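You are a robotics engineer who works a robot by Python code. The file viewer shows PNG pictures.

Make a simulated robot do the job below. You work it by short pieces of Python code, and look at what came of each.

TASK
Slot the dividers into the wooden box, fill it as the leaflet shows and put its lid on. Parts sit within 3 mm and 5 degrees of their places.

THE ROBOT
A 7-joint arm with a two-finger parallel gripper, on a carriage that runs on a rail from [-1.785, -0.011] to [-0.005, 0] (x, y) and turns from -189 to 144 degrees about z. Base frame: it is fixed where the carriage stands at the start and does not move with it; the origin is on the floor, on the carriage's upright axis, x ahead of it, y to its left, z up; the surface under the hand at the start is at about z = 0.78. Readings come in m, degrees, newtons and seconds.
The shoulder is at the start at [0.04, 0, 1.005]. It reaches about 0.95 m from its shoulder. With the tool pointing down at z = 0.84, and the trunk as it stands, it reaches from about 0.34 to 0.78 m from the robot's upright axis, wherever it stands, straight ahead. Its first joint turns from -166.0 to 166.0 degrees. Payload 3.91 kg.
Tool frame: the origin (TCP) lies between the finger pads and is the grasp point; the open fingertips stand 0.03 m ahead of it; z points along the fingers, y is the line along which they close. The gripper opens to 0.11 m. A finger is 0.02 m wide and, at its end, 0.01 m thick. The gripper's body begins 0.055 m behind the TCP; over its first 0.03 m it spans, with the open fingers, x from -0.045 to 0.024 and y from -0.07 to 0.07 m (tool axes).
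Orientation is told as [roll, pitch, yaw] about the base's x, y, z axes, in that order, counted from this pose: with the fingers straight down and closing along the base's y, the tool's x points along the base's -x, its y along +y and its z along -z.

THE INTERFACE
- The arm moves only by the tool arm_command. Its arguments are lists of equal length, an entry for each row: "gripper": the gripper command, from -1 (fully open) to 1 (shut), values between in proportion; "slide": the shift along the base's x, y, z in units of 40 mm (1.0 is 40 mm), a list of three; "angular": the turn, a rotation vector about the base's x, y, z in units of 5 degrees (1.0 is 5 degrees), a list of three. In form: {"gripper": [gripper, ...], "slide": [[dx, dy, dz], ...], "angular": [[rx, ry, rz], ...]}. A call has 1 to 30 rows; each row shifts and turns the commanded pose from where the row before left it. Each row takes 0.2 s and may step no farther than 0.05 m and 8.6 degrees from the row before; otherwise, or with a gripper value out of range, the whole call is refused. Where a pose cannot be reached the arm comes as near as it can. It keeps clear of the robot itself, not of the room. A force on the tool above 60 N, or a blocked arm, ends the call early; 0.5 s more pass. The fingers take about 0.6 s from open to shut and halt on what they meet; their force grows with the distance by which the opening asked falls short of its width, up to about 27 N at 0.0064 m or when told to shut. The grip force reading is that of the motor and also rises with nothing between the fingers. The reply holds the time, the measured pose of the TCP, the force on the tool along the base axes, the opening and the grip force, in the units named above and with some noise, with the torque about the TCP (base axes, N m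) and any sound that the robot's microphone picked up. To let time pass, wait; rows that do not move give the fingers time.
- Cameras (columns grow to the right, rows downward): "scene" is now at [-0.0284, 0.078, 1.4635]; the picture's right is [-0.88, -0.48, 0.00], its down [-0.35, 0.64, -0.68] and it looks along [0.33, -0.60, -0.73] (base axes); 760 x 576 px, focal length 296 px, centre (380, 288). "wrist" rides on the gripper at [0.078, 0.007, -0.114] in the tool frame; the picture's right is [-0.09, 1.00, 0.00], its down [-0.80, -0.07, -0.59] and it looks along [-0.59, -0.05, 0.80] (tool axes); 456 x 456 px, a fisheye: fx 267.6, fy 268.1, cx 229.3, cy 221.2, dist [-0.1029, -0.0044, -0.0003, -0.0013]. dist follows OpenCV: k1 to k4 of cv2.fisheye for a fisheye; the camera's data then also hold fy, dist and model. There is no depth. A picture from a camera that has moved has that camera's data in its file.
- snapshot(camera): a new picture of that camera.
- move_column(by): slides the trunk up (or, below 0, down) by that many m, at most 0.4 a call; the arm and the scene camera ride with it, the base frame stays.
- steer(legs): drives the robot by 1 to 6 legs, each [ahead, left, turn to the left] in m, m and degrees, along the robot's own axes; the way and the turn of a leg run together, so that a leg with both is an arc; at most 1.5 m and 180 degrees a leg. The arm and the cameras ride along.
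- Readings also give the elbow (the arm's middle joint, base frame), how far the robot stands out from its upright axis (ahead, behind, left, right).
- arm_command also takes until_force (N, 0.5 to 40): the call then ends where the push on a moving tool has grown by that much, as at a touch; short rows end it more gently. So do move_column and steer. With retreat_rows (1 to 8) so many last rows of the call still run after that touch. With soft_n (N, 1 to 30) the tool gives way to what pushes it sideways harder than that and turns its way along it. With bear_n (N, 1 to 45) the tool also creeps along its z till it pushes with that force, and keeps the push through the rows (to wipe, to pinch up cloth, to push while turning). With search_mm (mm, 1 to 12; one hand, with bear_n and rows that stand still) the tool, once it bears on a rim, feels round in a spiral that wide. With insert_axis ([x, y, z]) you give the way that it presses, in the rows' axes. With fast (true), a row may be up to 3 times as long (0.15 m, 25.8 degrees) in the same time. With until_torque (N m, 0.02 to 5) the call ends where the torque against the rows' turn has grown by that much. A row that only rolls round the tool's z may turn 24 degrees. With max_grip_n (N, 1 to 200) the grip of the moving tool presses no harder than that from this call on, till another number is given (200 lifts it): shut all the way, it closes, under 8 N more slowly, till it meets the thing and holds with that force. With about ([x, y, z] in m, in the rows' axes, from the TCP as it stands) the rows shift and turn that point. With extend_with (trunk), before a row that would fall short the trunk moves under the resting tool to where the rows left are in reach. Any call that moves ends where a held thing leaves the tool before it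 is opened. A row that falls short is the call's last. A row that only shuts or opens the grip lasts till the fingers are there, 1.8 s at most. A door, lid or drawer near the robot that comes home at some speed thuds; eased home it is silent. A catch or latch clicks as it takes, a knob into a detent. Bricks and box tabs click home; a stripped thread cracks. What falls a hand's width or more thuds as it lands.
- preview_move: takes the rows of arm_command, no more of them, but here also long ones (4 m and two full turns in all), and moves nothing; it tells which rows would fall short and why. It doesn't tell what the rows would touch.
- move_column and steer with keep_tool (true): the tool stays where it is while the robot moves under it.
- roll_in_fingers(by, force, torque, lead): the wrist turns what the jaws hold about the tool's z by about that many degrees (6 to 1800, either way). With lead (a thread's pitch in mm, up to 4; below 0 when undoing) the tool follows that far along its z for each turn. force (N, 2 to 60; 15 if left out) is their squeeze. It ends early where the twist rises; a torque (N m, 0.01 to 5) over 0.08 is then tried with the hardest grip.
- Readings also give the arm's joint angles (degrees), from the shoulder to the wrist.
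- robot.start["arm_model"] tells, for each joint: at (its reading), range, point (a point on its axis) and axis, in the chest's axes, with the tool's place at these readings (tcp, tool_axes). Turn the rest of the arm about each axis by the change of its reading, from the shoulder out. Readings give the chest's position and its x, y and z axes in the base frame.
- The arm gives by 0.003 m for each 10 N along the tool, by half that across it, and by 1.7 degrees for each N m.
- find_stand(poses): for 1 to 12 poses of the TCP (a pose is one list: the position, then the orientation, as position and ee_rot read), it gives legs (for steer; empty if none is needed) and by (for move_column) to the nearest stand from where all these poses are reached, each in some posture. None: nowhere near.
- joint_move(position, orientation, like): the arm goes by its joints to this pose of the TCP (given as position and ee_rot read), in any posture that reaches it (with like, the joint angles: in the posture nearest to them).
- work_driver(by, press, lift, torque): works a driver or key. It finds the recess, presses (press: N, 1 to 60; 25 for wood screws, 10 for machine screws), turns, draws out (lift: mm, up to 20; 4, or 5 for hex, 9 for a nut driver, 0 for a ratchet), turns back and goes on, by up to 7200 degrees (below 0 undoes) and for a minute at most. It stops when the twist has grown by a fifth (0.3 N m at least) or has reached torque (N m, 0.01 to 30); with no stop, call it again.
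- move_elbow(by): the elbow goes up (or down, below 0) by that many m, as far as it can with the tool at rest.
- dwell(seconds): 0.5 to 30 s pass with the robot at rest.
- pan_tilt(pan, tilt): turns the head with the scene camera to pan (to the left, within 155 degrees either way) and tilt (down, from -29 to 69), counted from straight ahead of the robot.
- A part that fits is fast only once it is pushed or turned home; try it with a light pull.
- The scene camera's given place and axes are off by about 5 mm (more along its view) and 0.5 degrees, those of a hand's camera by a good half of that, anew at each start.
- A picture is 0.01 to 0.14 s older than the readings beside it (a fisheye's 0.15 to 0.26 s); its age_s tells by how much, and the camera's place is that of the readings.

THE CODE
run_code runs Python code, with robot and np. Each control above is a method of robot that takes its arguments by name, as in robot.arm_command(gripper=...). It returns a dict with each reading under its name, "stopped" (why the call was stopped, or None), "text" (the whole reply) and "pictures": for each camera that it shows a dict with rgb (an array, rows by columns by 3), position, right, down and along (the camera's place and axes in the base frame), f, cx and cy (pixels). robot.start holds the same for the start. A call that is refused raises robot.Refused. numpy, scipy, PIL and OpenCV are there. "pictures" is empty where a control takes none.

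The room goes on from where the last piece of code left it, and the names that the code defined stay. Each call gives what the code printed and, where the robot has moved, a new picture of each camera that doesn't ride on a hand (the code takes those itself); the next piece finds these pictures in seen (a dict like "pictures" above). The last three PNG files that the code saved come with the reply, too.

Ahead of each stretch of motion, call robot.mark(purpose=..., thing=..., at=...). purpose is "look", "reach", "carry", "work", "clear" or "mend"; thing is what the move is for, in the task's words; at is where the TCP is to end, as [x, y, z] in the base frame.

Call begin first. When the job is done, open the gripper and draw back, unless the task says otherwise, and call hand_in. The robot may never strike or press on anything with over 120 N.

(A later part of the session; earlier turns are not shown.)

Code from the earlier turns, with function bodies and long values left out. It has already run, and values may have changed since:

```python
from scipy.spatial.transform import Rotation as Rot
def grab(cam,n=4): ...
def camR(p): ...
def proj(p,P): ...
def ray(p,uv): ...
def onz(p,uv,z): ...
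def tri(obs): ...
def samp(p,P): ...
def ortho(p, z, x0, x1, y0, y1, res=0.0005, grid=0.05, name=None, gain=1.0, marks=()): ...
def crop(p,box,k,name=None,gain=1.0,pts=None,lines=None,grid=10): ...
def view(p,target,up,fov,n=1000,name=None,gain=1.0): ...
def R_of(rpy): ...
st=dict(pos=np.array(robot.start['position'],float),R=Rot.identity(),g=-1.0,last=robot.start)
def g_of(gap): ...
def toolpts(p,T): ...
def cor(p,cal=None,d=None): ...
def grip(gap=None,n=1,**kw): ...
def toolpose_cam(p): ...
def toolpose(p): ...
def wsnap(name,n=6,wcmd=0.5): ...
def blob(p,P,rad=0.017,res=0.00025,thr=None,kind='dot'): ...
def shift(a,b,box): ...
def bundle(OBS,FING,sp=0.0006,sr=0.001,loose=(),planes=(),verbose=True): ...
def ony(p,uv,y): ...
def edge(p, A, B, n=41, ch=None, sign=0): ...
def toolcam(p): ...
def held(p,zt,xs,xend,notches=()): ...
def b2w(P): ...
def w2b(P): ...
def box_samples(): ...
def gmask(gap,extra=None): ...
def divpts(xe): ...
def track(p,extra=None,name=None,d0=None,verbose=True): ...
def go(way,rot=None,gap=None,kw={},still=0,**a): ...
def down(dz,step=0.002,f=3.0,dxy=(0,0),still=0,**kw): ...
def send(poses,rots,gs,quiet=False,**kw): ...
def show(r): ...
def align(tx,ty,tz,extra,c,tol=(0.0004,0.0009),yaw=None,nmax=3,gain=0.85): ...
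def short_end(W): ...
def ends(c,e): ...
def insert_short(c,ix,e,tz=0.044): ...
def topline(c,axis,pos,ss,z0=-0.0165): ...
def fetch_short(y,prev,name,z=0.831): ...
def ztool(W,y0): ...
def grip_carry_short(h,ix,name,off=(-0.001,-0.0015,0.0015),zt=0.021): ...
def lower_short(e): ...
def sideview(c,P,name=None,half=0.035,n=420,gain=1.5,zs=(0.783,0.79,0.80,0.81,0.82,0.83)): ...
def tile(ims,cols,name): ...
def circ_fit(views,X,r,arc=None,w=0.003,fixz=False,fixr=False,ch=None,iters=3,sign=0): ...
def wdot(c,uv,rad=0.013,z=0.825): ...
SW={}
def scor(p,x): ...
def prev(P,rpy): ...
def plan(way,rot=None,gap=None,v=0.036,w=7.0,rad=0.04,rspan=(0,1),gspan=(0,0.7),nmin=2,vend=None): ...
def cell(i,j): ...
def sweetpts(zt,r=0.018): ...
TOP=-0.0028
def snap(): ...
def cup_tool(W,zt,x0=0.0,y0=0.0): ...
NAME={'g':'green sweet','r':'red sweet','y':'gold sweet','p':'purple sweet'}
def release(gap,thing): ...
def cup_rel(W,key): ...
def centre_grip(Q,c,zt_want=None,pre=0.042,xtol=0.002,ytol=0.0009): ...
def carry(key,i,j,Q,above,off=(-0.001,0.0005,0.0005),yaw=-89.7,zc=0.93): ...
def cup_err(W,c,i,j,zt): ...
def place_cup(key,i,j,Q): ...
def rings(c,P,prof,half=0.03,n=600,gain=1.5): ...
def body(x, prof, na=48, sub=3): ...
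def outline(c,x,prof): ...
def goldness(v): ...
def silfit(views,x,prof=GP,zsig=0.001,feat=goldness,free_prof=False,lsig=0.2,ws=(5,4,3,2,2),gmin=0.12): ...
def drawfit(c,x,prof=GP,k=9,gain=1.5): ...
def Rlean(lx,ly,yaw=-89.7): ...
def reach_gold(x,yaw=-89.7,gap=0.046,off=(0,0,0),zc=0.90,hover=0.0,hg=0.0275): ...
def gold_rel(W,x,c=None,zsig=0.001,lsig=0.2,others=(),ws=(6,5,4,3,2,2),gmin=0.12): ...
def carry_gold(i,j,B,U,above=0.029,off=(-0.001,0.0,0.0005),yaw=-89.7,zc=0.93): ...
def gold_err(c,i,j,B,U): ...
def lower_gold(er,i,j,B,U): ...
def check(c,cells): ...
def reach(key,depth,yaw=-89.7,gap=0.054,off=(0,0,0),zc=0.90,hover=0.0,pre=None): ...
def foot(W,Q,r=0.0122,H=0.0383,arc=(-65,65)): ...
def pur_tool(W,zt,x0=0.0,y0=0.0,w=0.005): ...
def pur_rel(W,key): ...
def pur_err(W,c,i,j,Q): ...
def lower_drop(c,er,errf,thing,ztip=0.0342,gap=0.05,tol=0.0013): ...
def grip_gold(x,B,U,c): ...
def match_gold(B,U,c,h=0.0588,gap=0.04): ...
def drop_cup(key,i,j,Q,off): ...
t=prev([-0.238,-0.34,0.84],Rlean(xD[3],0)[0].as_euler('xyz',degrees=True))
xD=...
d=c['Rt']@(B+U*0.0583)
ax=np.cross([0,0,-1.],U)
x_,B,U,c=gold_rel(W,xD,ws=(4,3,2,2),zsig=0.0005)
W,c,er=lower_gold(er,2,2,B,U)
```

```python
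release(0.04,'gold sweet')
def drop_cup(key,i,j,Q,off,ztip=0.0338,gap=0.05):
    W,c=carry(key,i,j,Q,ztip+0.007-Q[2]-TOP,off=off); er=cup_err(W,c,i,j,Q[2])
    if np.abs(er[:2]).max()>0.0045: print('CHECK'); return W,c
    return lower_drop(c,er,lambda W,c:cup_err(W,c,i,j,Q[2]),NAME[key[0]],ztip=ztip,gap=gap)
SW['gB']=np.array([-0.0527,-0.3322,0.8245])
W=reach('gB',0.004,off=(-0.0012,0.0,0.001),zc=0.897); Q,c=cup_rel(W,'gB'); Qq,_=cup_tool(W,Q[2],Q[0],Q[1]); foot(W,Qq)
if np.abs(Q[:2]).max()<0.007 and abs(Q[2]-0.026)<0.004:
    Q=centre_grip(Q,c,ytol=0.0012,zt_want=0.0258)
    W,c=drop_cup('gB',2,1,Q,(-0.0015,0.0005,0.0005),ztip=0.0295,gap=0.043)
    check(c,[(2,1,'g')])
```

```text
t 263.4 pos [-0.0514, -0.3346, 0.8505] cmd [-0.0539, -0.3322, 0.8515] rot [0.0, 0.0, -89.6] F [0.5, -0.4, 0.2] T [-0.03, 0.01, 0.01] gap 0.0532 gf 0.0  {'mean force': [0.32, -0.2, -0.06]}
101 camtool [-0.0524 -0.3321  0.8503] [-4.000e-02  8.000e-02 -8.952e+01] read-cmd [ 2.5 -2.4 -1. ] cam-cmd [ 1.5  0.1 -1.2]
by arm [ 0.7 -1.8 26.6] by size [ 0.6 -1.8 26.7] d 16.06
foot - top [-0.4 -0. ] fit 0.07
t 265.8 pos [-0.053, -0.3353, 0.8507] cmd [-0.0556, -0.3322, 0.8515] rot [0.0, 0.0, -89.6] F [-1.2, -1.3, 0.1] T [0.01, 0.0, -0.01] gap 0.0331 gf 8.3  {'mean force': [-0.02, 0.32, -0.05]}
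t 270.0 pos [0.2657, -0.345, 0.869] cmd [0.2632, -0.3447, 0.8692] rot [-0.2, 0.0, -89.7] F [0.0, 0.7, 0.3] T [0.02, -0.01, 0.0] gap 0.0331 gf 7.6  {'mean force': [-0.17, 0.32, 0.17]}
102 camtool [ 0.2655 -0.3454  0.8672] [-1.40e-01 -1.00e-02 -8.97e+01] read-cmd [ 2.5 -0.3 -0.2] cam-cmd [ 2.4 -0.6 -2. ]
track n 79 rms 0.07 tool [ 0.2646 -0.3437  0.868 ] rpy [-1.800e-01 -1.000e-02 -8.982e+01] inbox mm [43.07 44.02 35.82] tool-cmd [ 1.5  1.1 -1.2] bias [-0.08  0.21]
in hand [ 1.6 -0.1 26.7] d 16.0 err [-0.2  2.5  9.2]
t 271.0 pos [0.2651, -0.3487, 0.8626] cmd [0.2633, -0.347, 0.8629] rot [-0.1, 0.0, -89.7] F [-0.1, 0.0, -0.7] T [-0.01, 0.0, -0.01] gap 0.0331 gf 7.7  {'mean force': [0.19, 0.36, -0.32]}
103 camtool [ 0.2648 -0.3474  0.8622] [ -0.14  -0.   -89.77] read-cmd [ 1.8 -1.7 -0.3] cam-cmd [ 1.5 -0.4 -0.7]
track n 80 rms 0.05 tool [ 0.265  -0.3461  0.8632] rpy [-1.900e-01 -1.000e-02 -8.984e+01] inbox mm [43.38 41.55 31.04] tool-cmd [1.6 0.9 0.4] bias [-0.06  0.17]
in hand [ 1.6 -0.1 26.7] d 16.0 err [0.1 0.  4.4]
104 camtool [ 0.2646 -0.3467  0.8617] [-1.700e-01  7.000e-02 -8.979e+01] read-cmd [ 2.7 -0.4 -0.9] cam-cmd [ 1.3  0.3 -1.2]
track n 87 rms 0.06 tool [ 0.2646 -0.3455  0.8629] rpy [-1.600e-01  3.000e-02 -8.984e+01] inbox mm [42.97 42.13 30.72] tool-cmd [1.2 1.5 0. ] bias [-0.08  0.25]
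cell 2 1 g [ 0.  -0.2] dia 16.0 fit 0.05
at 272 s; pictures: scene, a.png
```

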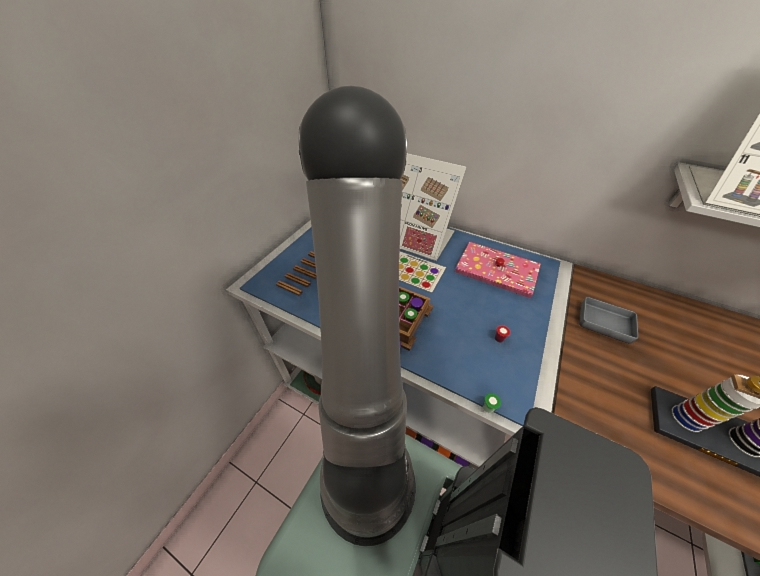

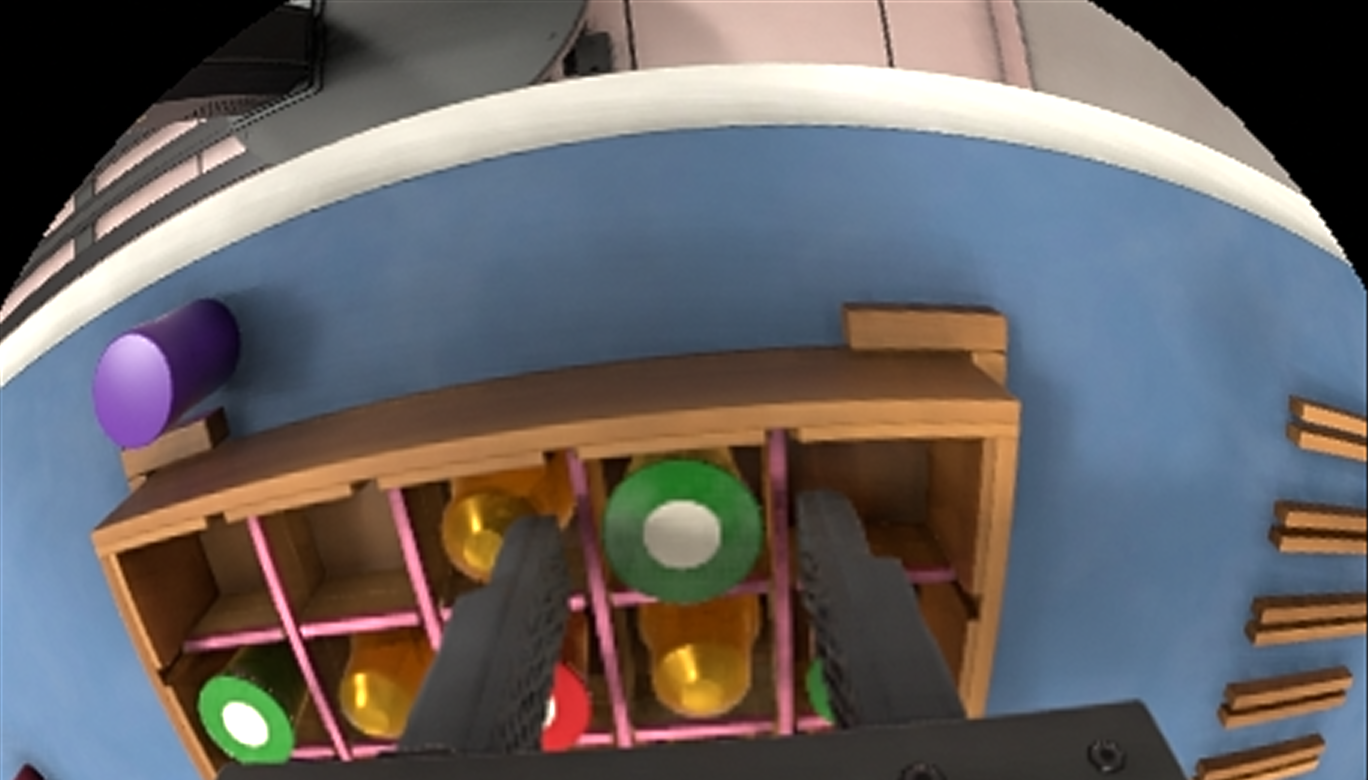

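```python
W=reach('gC',0.004,off=(-0.0015,0.0005,0.001),zc=0.897); Q,c=cup_rel(W,'gC'); print(st['last']['text'])
```

```text
t 275.9 pos [-0.1181, -0.264, 0.8512] cmd [-0.1197, -0.2602, 0.852] rot [0.1, 0.1, -89.5] F [0.3, 0.4, 0.9] T [0.02, 0.04, 0.04] gap 0.0551 gf 0.1  {'mean force': [-0.18, 0.01, -0.43]}
105 camtool [-0.1181 -0.2642  0.8507] [ 9.000e-02  2.000e-02 -8.958e+01] read-cmd [ 1.6 -3.8 -0.8] cam-cmd [ 1.6 -4.  -1.3]
by arm [ 1.9  0.  26.6] by size [ 2.1  0.  26.3] d 16.11
clock: 275.9
position: [-0.1181, -0.264, 0.8512]
ee_rot: [0.1, 0.1, -89.5]
ft_force: [0.3, 0.4, 0.9]
mean force: [-0.18, 0.01, -0.43]
wrist_torque: [0.02, 0.04, 0.04]
finger_gap: 0.0551
grasp_force: 0.1
joint angles: [105.5, 13.9, -16.6, 142.1, 9.6, 24.9, -40.8]
elbow: [-0.0025, -0.1195, 1.3675]
joints allow a turn about the tool's z of: [270.0, -160.0]
trunk travel left (down, up): [-0.452, 0.138]
robot x, y, heading: [0.0015, -0.0028, -0.0]
stands out: [0.209, 1.995, 0.22, 0.324]
chest position: [-0.001, 0.0008, 1.0077]
chest axes: [[1.0, 0.0, 0.0], [0.0, 1.0, 0.0], [0.0, 0.0, 1.0]]
head pan, tilt: [-61.4, 47.1]
at 276 s; pictures: scene, a.png
```

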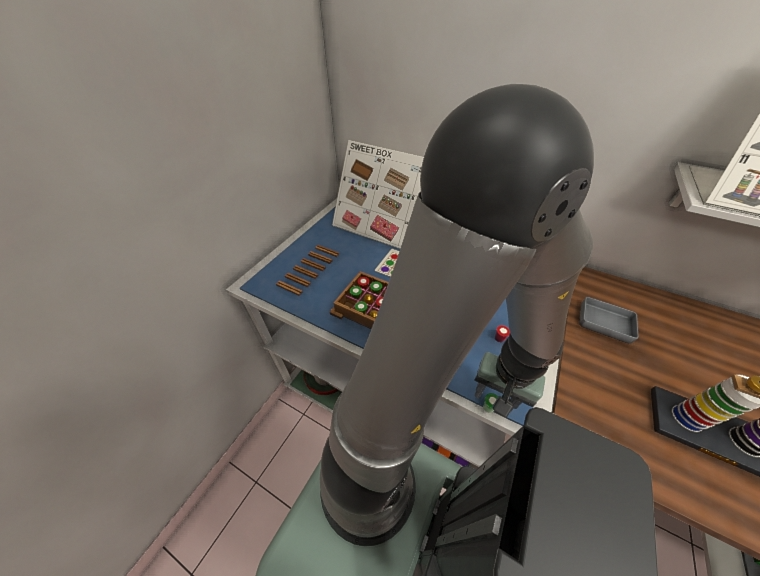

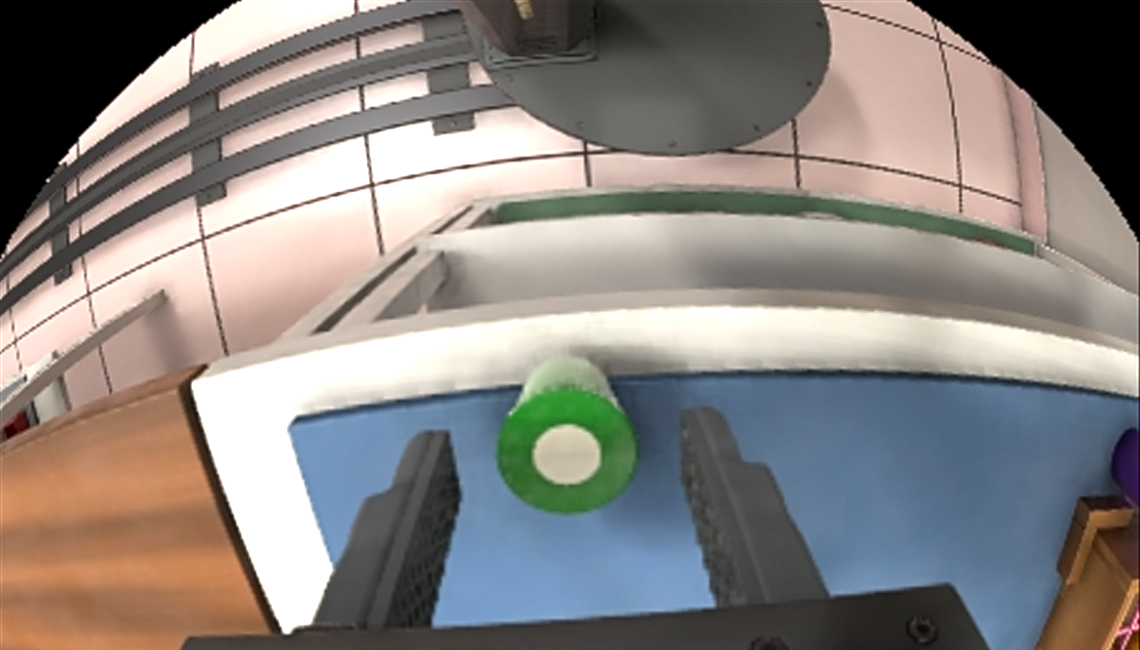

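```python
Q=centre_grip(Q,c,ytol=0.0012,zt_want=0.0258,xtol=0.0025)
print(Q)
if 0.022<st['last']['finger_gap']<0.036:
    W,c=drop_cup('gC',2,3,Q,(-0.002,0,0.0005),ztip=0.0295,gap=0.043); check(c,[(2,3,'g')])
```

```text
t 278.0 pos [-0.118, -0.2639, 0.8512] cmd [-0.1197, -0.2602, 0.852] rot [0.1, 0.1, -89.5] F [-0.3, 0.1, -0.2] T [-0.01, 0.03, 0.01] gap 0.0334 gf 7.7  {'mean force': [0.07, 0.05, 0.12]}
[1.97300175e-03 1.69889702e-05 2.64616340e-02]
t 282.5 pos [0.1789, -0.3496, 0.8693] cmd [0.1765, -0.347, 0.8692] rot [0.0, 0.2, -89.9] F [0.1, -0.4, -0.2] T [0.02, 0.02, 0.0] gap 0.0331 gf 8.6  {'mean force': [-0.42, 0.07, -0.38]}
106 camtool [ 0.178  -0.3483  0.8687] [ -0.11   0.26 -89.91] read-cmd [ 2.4 -2.6  0.1] cam-cmd [ 1.5 -1.3 -0.5]
track n 84 rms 0.05 tool [ 0.1787 -0.3484  0.8676] rpy [-6.000e-02  2.200e-01 -8.996e+01] inbox mm [-42.9   39.77  35.43] tool-cmd [ 2.2 -1.4 -1.6] bias [-0.05  0.26]
in hand [ 1.9 -0.1 26.5] d 15.98 err [ 0.1 -1.3  9. ]
t 283.8 pos [0.178, -0.3493, 0.8622] cmd [0.1764, -0.3458, 0.8633] rot [0.0, 0.2, -89.9] F [-0.3, 0.9, -0.4] T [-0.01, 0.01, 0.01] gap 0.0331 gf 8.1  {'mean force': [0.11, -0.51, -0.69]}
107 camtool [ 0.1786 -0.3486  0.8613] [  0.     0.25 -89.93] read-cmd [ 1.6 -3.5 -1.1] cam-cmd [ 2.2 -2.8 -2. ]
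track n 78 rms 0.06 tool [ 0.1778 -0.3472  0.862 ] rpy [ -0.     0.22 -89.98] inbox mm [-43.83  40.94  29.77] tool-cmd [ 1.4 -1.4 -1.3] bias [-0.04  0.19]
in hand [ 1.9 -0.1 26.5] d 15.97 err [-0.8 -0.1  3.3]
108 camtool [ 0.1786 -0.3486  0.8612] [ -0.     0.26 -89.93] read-cmd [ 1.6 -3.5 -1.1] cam-cmd [ 2.2 -2.8 -2. ]
track n 84 rms 0.06 tool [ 0.1778 -0.3473  0.8619] rpy [ -0.     0.23 -89.98] inbox mm [-43.82  40.83  29.66] tool-cmd [ 1.4 -1.5 -1.4] bias [-0.06  0.24]
cell 2 3 g [-0.8 -0.1] dia 16.0 fit 0.04
at 284 s; pictures: scene, a.png
```

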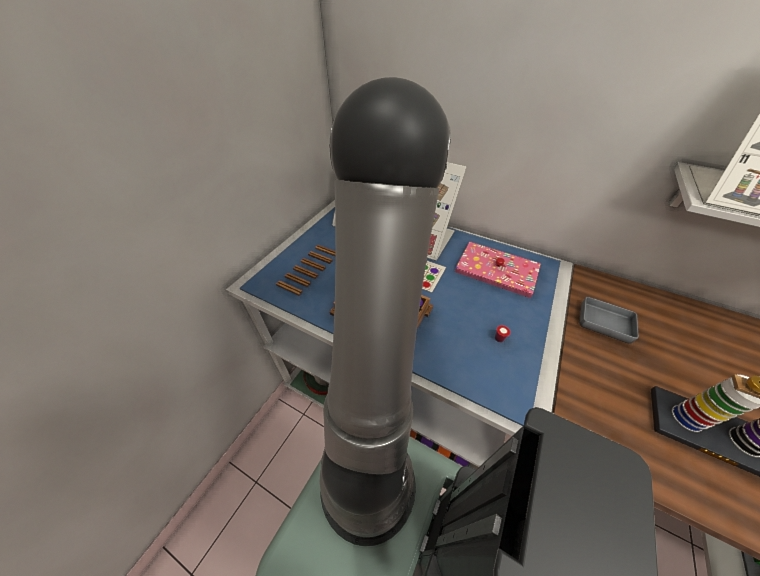

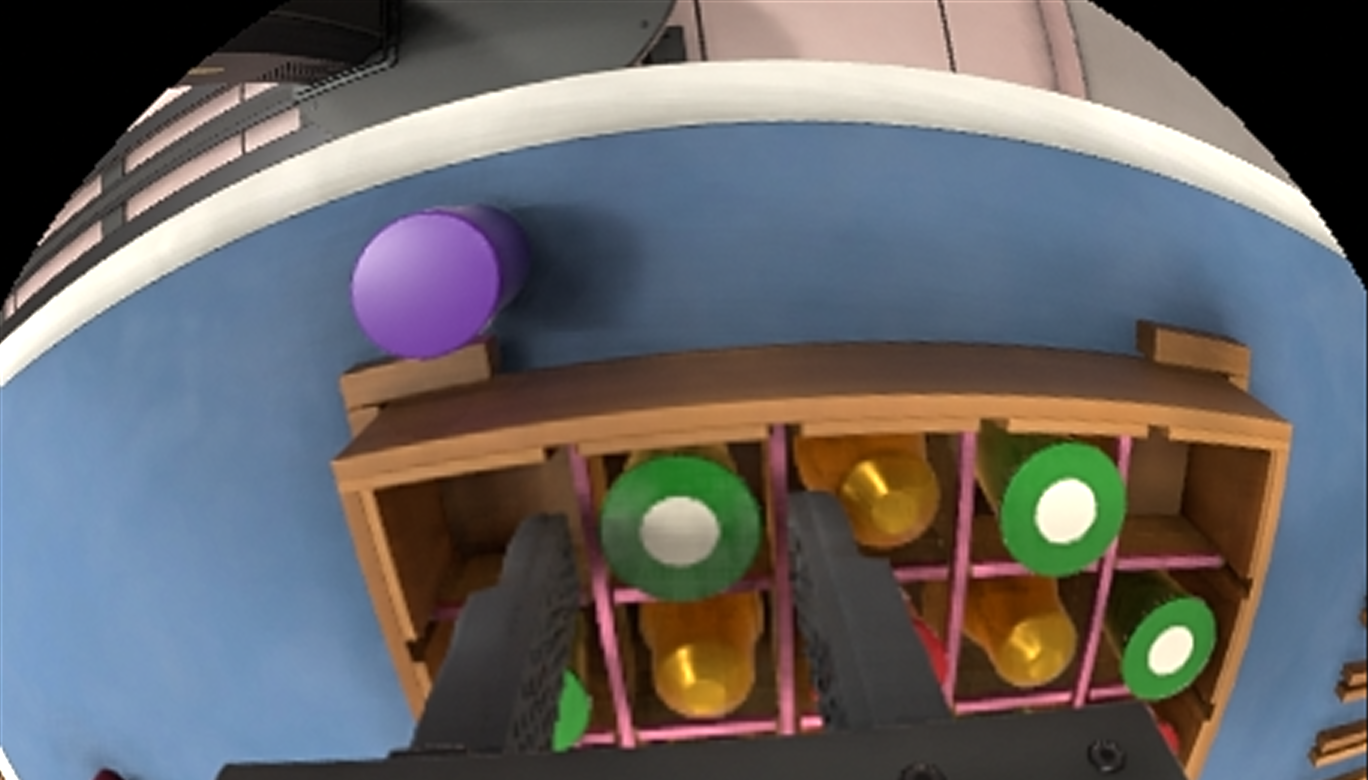

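```python
x,e=circ_fit([c],np.r_[SW['pB'][:2],0.8245],0.016,fixz=True,w=0.004); print(x,e)
check(c,[(2,1,'g'),(1,0,'g')])
if np.linalg.norm(x[:2]-SW['pB'][:2])<0.004: SW['pB']=np.r_[x[:2],0.8245]
W=reach('pB',0.004,off=(-0.002,0.0015,0),zc=0.89); Q,c=pur_rel(W,'pB'); print(Q)
```

```text
[ 0.13241527 -0.28572396  0.8245      0.01580437] 0.0726833581709864
cell 2 1 g [-0.5 -0.2] dia 16.1 fit 0.06
cell 1 0 g [-0.9  0.9] dia 16.1 fit 0.07
t 286.2 pos [0.1336, -0.287, 0.8517] cmd [0.1304, -0.2842, 0.8505] rot [0.1, 0.3, -89.8] F [-1.0, 0.0, 0.2] T [0.01, -0.02, -0.01] gap 0.0542 gf 0.1  {'mean force': [-0.3, 0.31, -0.72]}
109 camtool [ 0.1326 -0.2859  0.8502] [-1.000e-02  2.000e-01 -8.973e+01] read-cmd [ 3.2 -2.8  1.2] cam-cmd [ 2.1 -1.7 -0.3]
purple in tool [-1.2  0.4 26.4] dia 32.6 fit 0.20
[-0.00123695  0.0003626   0.02637951]
at 286 s; pictures: scene, a.png, b.png
```

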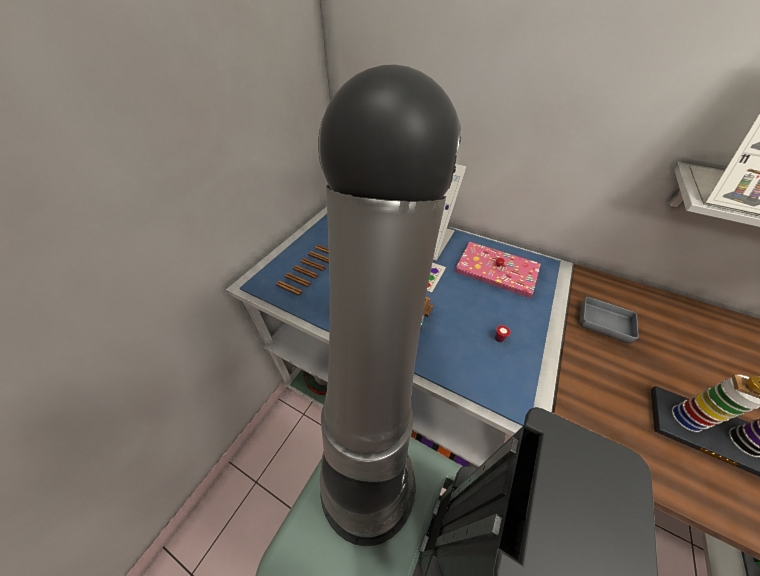

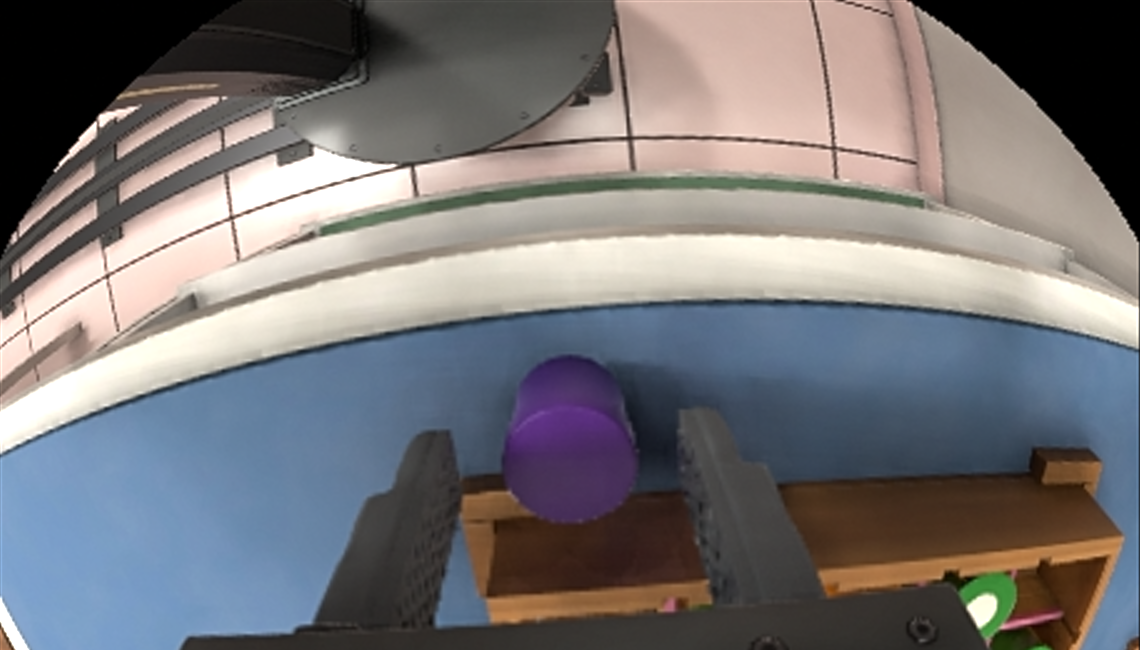

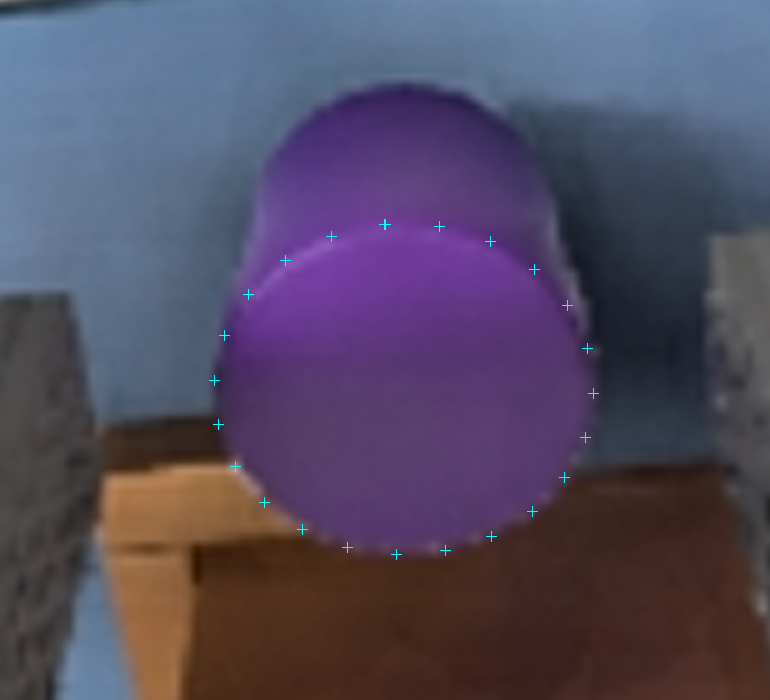

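```python
Q=centre_grip(Q,c,ytol=0.0015); print(Q)
if 0.022<st['last']['finger_gap']<0.036:
    W,c=carry('pB',2,0,Q,0.044,off=(-0.0012,0.0005,0)); er=pur_err(W,c,2,0,Q)
```

```text
t 288.5 pos [0.1336, -0.287, 0.8517] cmd [0.1304, -0.2842, 0.8505] rot [0.1, 0.3, -89.8] F [-0.1, -1.6, 0.0] T [-0.04, -0.01, 0.01] gap 0.0318 gf 8.1  {'mean force': [0.04, -0.06, -0.04]}
[-0.00123695  0.0003626   0.02637951]
t 291.7 pos [0.3081, -0.3451, 0.8998] cmd [0.3066, -0.3426, 0.8998] rot [0.0, -0.1, -89.8] F [0.2, -0.2, -0.3] T [-0.01, 0.0, -0.03] gap 0.0318 gf 7.9  {'mean force': [-0.08, -0.09, -0.27]}
110 camtool [ 0.3086 -0.3444  0.9017] [-1.400e-01 -6.000e-02 -8.984e+01] read-cmd [ 1.5 -2.5  0. ] cam-cmd [ 2.1 -1.8  1.9]
track n 83 rms 0.06 tool [ 0.309  -0.3438  0.9014] rpy [-7.00e-02 -1.00e-01 -8.99e+01] inbox mm [87.42 43.65 69.21] tool-cmd [ 2.4 -1.2  1.6] bias [-0.16  0.13]
purple in tool [-0.4 -0.3 26.4] dia 32.2 fit 0.11
err [ 0.9  0.1 42.8]
at 292 s; pictures: scene, a.png, b.png
```

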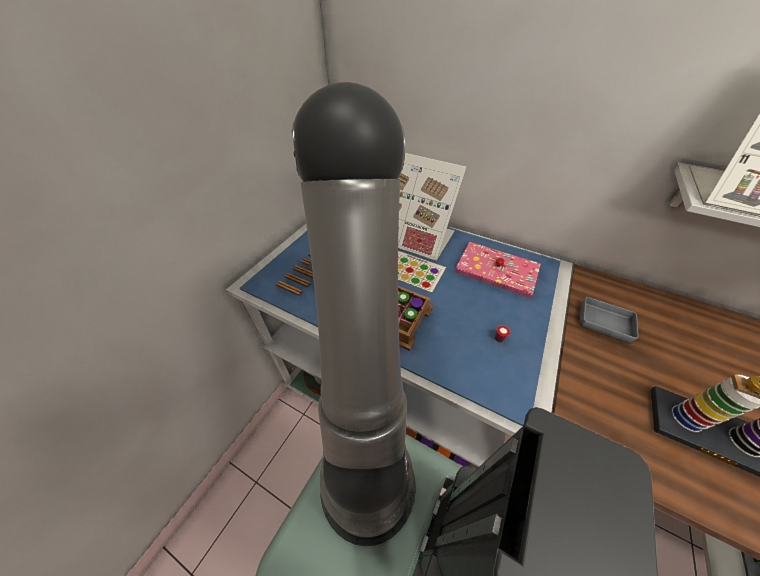

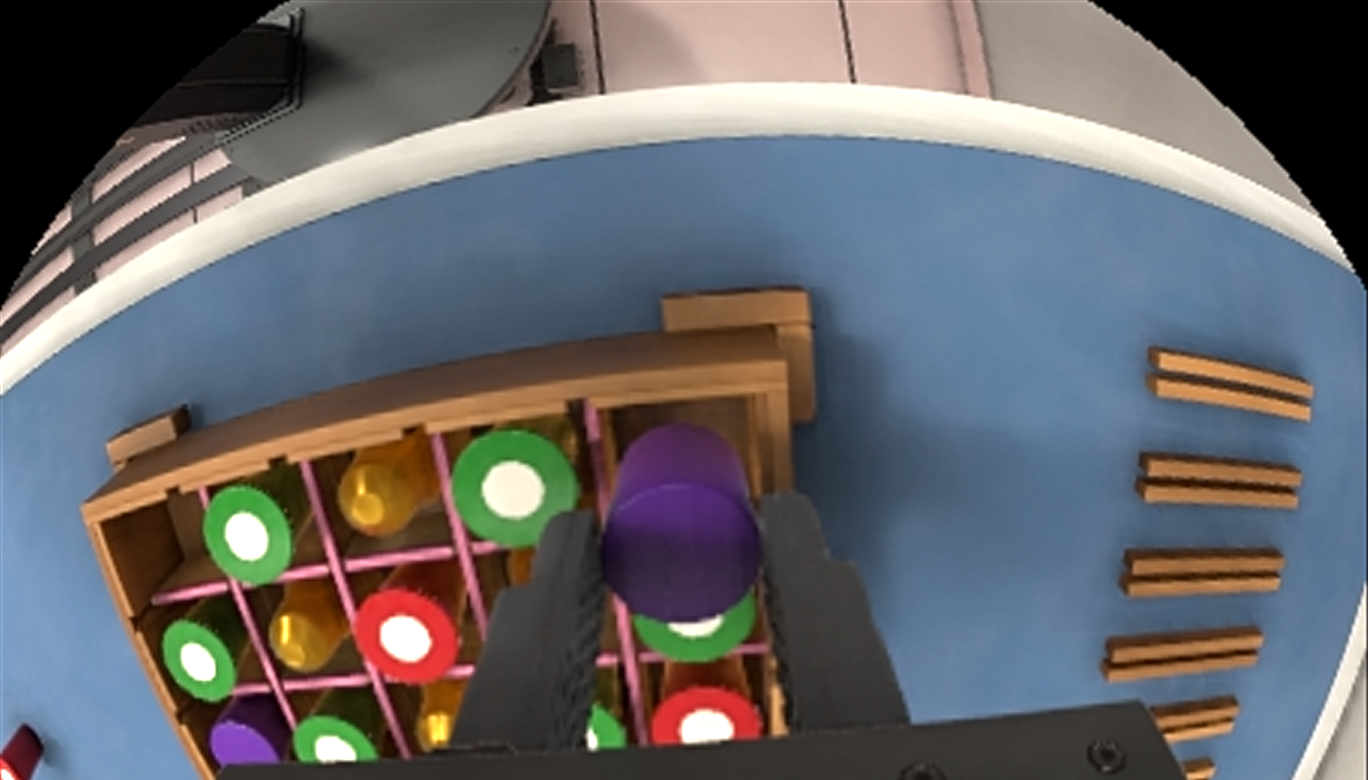

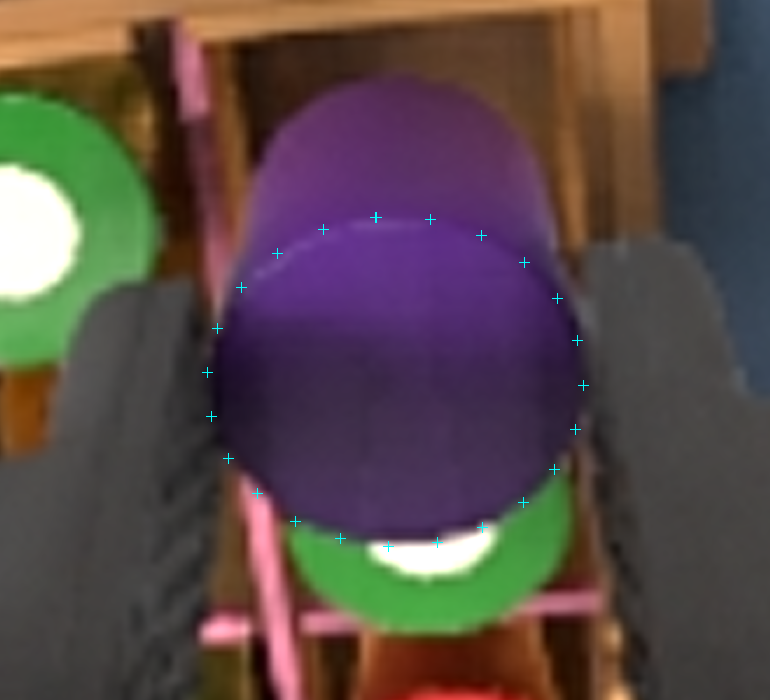

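```python
W,c=lower_drop(c,er,lambda W,c:pur_err(W,c,2,0,Q),'purple sweet'); check(c,[(2,0,'p'),(2,1,'g')])
```

```text
t 294.3 pos [0.3094, -0.3437, 0.8651] cmd [0.3058, -0.3427, 0.8651] rot [0.0, -0.1, -89.8] F [-0.2, 0.9, -0.2] T [0.03, 0.01, -0.03] gap 0.0318 gf 8.1 STOP stopped in row 10: the force on the tool changed by as much as was asked; t {}
111 camtool [ 0.3091 -0.3434  0.8632] [-5.000e-02 -4.000e-02 -8.975e+01] read-cmd [ 3.6 -1.   0. ] cam-cmd [ 3.4 -0.7 -1.9]
track n 69 rms 0.05 tool [ 0.3086 -0.3418  0.8654] rpy [-3.00e-02 -7.00e-02 -8.99e+01] inbox mm [87.09 45.67 33.24] tool-cmd [2.9 0.9 0.3] bias [-0.14  0.13]
purple in tool [-0.5 -0.4 26.4] dia 32.5 fit 0.13
err [0.5 2.1 6.9]
t 295.2 pos [0.309, -0.3459, 0.864] cmd [0.3053, -0.3448, 0.8651] rot [0.0, -0.1, -89.8] F [-0.3, 0.4, -0.2] T [0.03, -0.03, 0.0] gap 0.0318 gf 8.5  {'mean force': [0.23, -0.09, -0.1]}
112 camtool [ 0.3075 -0.3448  0.8635] [ 4.000e-02 -0.000e+00 -8.986e+01] read-cmd [ 3.7 -1.1 -1.1] cam-cmd [ 2.2 -0.1 -1.6]
track n 70 rms 0.07 tool [ 0.3082 -0.3437  0.8658] rpy [ 2.000e-02 -6.000e-02 -8.987e+01] inbox mm [86.65 43.78 33.6 ] tool-cmd [2.9 1.1 0.7] bias [-0.16  0.11]
purple in tool [-0.5 -0.4 26.4] dia 32.6 fit 0.13
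err [0.1 0.1 7.2]
113 camtool [ 0.3076 -0.3448  0.8635] [ 4.000e-02 -0.000e+00 -8.986e+01] read-cmd [ 3.7 -1.1 -1.1] cam-cmd [ 2.3 -0.1 -1.6]
track n 87 rms 0.07 tool [ 0.3082 -0.3435  0.8665] rpy [ 3.00e-02 -5.00e-02 -8.97e+01] inbox mm [86.66 43.97 34.25] tool-cmd [2.9 1.3 1.4] bias [-0.2  -0.02]
cell 2 0 p [ 0.1 -0.7] dia 32.8 fit 0.11
cell 2 1 g [ 0.1 -0.2] dia 15.1 fit 0.24
at 296 s; pictures: scene, b.png, a.png
```

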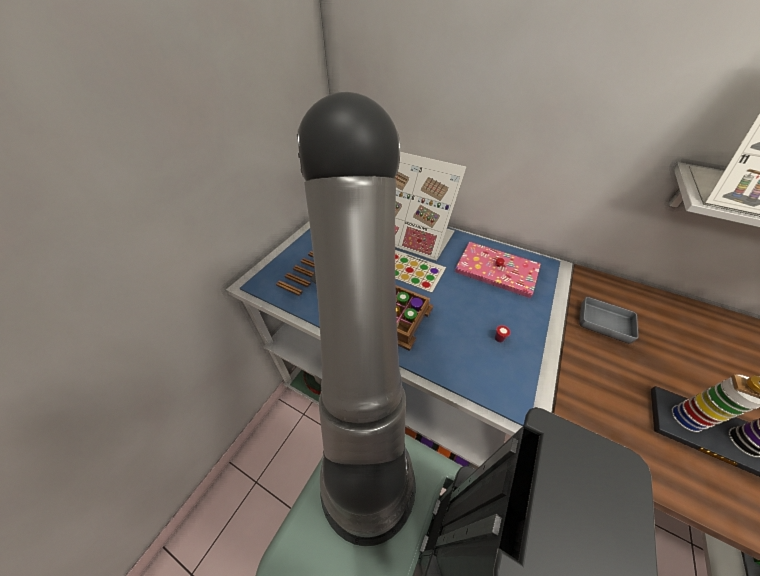

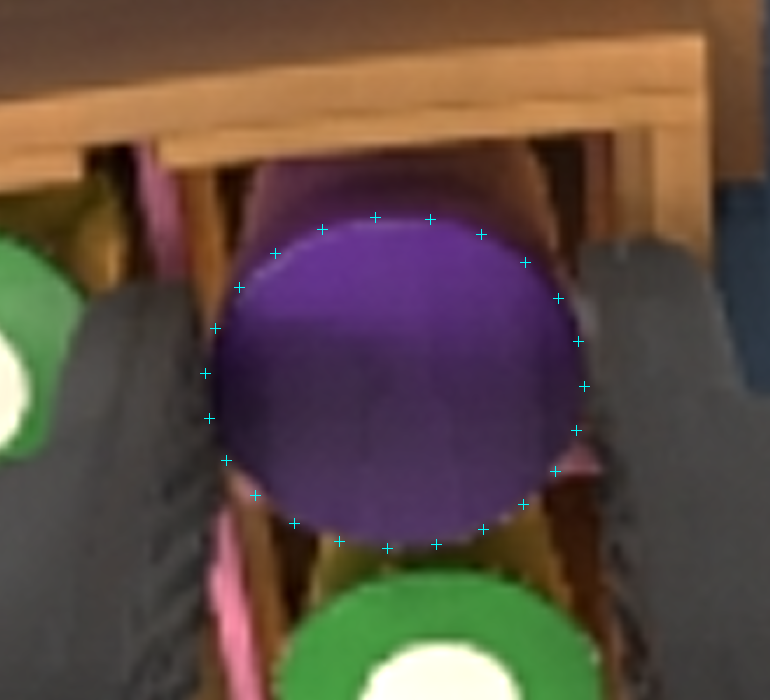

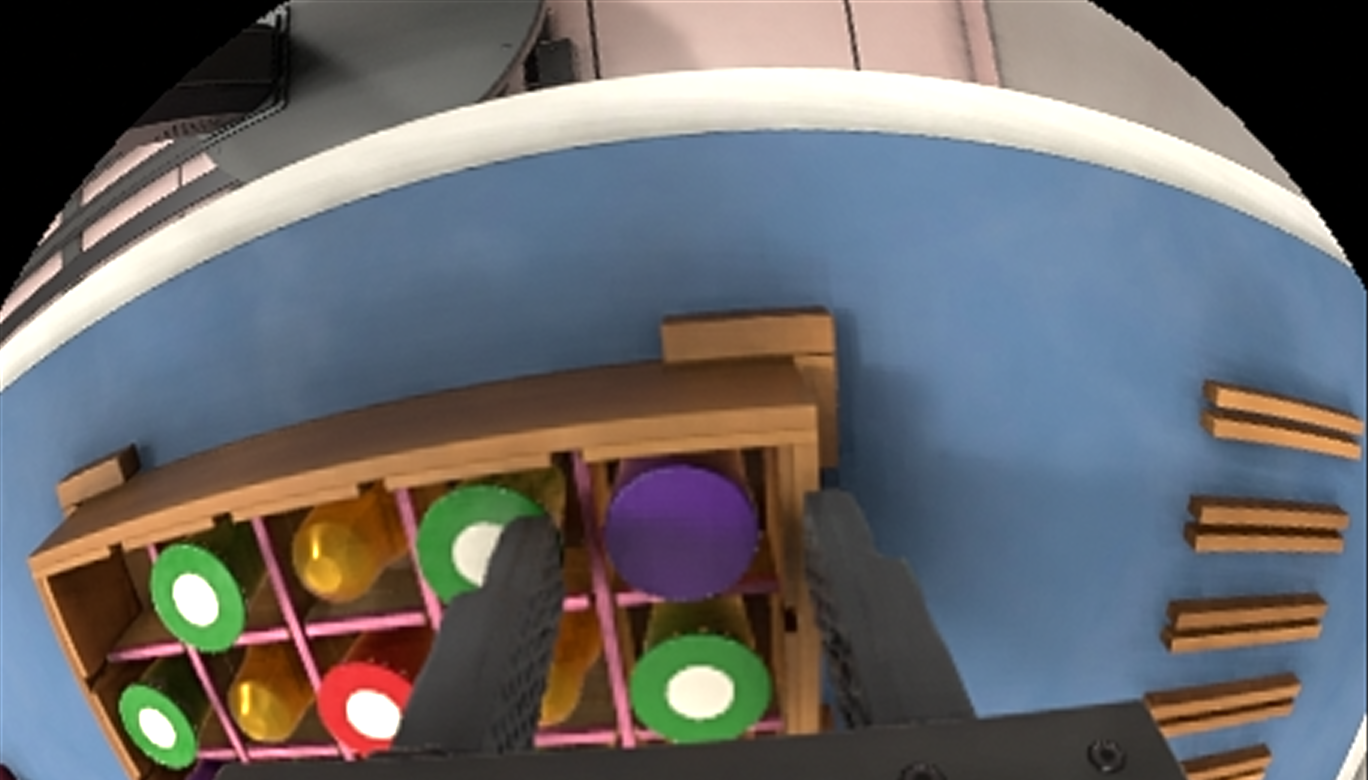

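```python
SW['rC']=np.array([-0.0955,-0.4547,0.8245])
W=reach('rC',0.004,off=(-0.0015,0.001,0.0005),zc=0.897); Q,c=cup_rel(W,'rC'); crop(W,(0,0,456,456),2.2,'b.png',gain=1.2,grid=0)
```

```text
t 300.5 pos [-0.0945, -0.4548, 0.8507] cmd [-0.097, -0.4537, 0.851] rot [0.0, 0.0, -89.7] F [-0.5, 0.0, 0.3] T [0.01, 0.0, -0.01] gap 0.0536 gf 0.1  {'mean force': [-0.09, 0.26, -0.19]}
114 camtool [-0.0954 -0.4535  0.8509] [-5.000e-02  9.000e-02 -8.973e+01] read-cmd [ 2.5 -1.1 -0.3] cam-cmd [ 1.6  0.2 -0.1]
by arm [-4.  -1.1 26.5] by size [-4.  -1.1 26.6] d 16.06
at 301 s; pictures: scene, a.png, b.png
```

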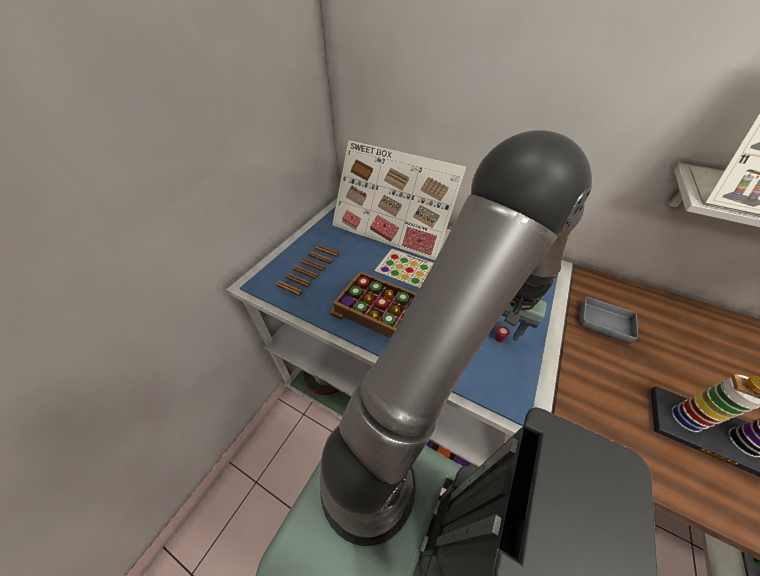

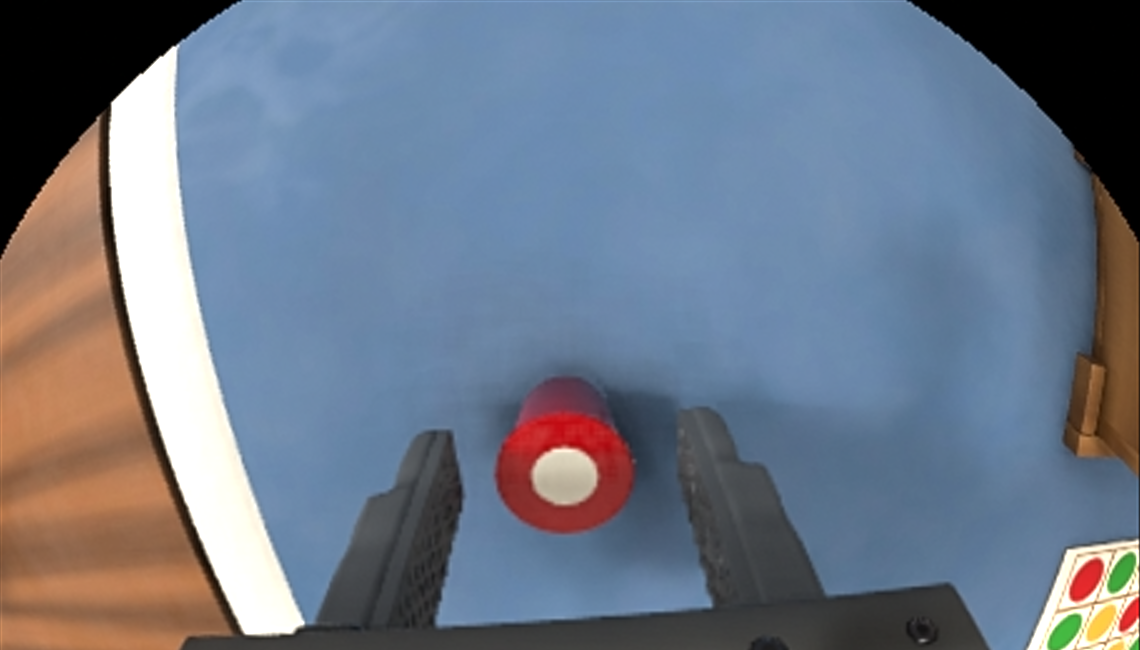

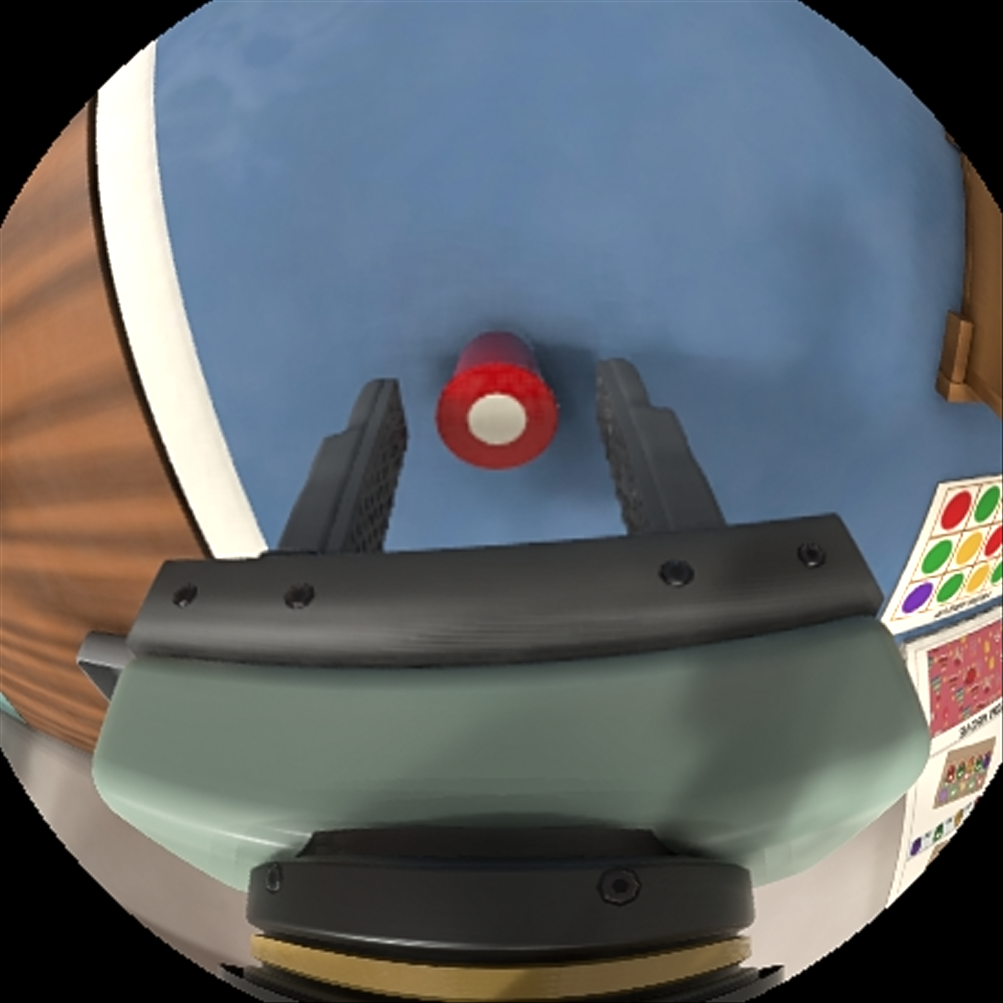

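```python
Q=centre_grip(Q,c,ytol=0.0009,zt_want=0.0262); print(Q)
if 0.022<st['last']['finger_gap']<0.036:
    W,c=drop_cup('rC',2,4,Q,(-0.002,0.001,0.0007),ztip=0.0342); check(c,[(2,4,'r'),(1,4,'g')])
```

```text
t 302.8 pos [-0.0949, -0.4575, 0.8503] cmd [-0.0979, -0.4577, 0.851] rot [0.1, 0.1, -89.7] F [0.0, 0.9, 0.3] T [0.01, 0.03, -0.03] gap 0.033 gf 9.0  {'mean force': [-0.06, -0.04, 0.08]}
[ 0.         -0.00015     0.02657147]
t 306.7 pos [0.1381, -0.3452, 0.8743] cmd [0.1334, -0.3443, 0.8741] rot [0.2, 0.2, -89.8] F [0.1, 0.0, -0.4] T [0.0, 0.0, -0.01] gap 0.033 gf 8.2  {'mean force': [0.25, -0.26, -0.11]}
115 camtool [ 0.1369 -0.3452  0.8741] [ 7.000e-02  1.700e-01 -8.976e+01] read-cmd [ 4.7 -0.9  0.2] cam-cmd [ 3.5 -0.9 -0. ]
track n 76 rms 0.05 tool [ 0.1354 -0.3445  0.8735] rpy [  0.13   0.18 -89.64] inbox mm [-86.19  43.85  41.29] tool-cmd [ 2.  -0.2 -0.6] bias [-0.04  0.14]
in hand [-0.2 -0.1 26.6] d 16.06 err [ 0.   0.6 14.7]
t 307.7 pos [0.1378, -0.3459, 0.867] cmd [0.1334, -0.3448, 0.867] rot [0.2, 0.2, -89.8] F [0.0, -0.7, -0.1] T [0.03, -0.04, 0.04] gap 0.033 gf 7.9  {'mean force': [0.2, 0.09, -0.66]}
116 camtool [ 0.1368 -0.3461  0.8654] [ 5.000e-02  2.200e-01 -8.981e+01] read-cmd [ 4.4 -1.1 -0. ] cam-cmd [ 3.4 -1.2 -1.6]
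track n 73 rms 0.06 tool [ 0.1355 -0.3444  0.8658] rpy [  0.12   0.22 -89.67] inbox mm [-86.1   43.99  33.61] tool-cmd [ 2.1  0.5 -1.2] bias [-0.08  0.15]
in hand [-0.2 -0.1 26.6] d 16.06 err [0.1 0.8 7. ]
117 camtool [ 0.1361 -0.3444  0.8652] [-2.300e-01  8.000e-02 -8.993e+01] read-cmd [ 4.2 -1.2 -0. ] cam-cmd [ 2.8  0.4 -1.8]
track n 87 rms 0.06 tool [ 0.1356 -0.3444  0.8658] rpy [-3.00e-01  4.00e-02 -8.97e+01] inbox mm [-85.94  44.    33.64] tool-cmd [ 2.3  0.5 -1.2] bias [-0.07  0.23]
cell 2 4 r [0.  0.9] dia 16.0 fit 0.07
cell 1 4 g [-1.1  0.8] dia 16.0 fit 0.07
at 308 s; pictures: scene, a.png
```

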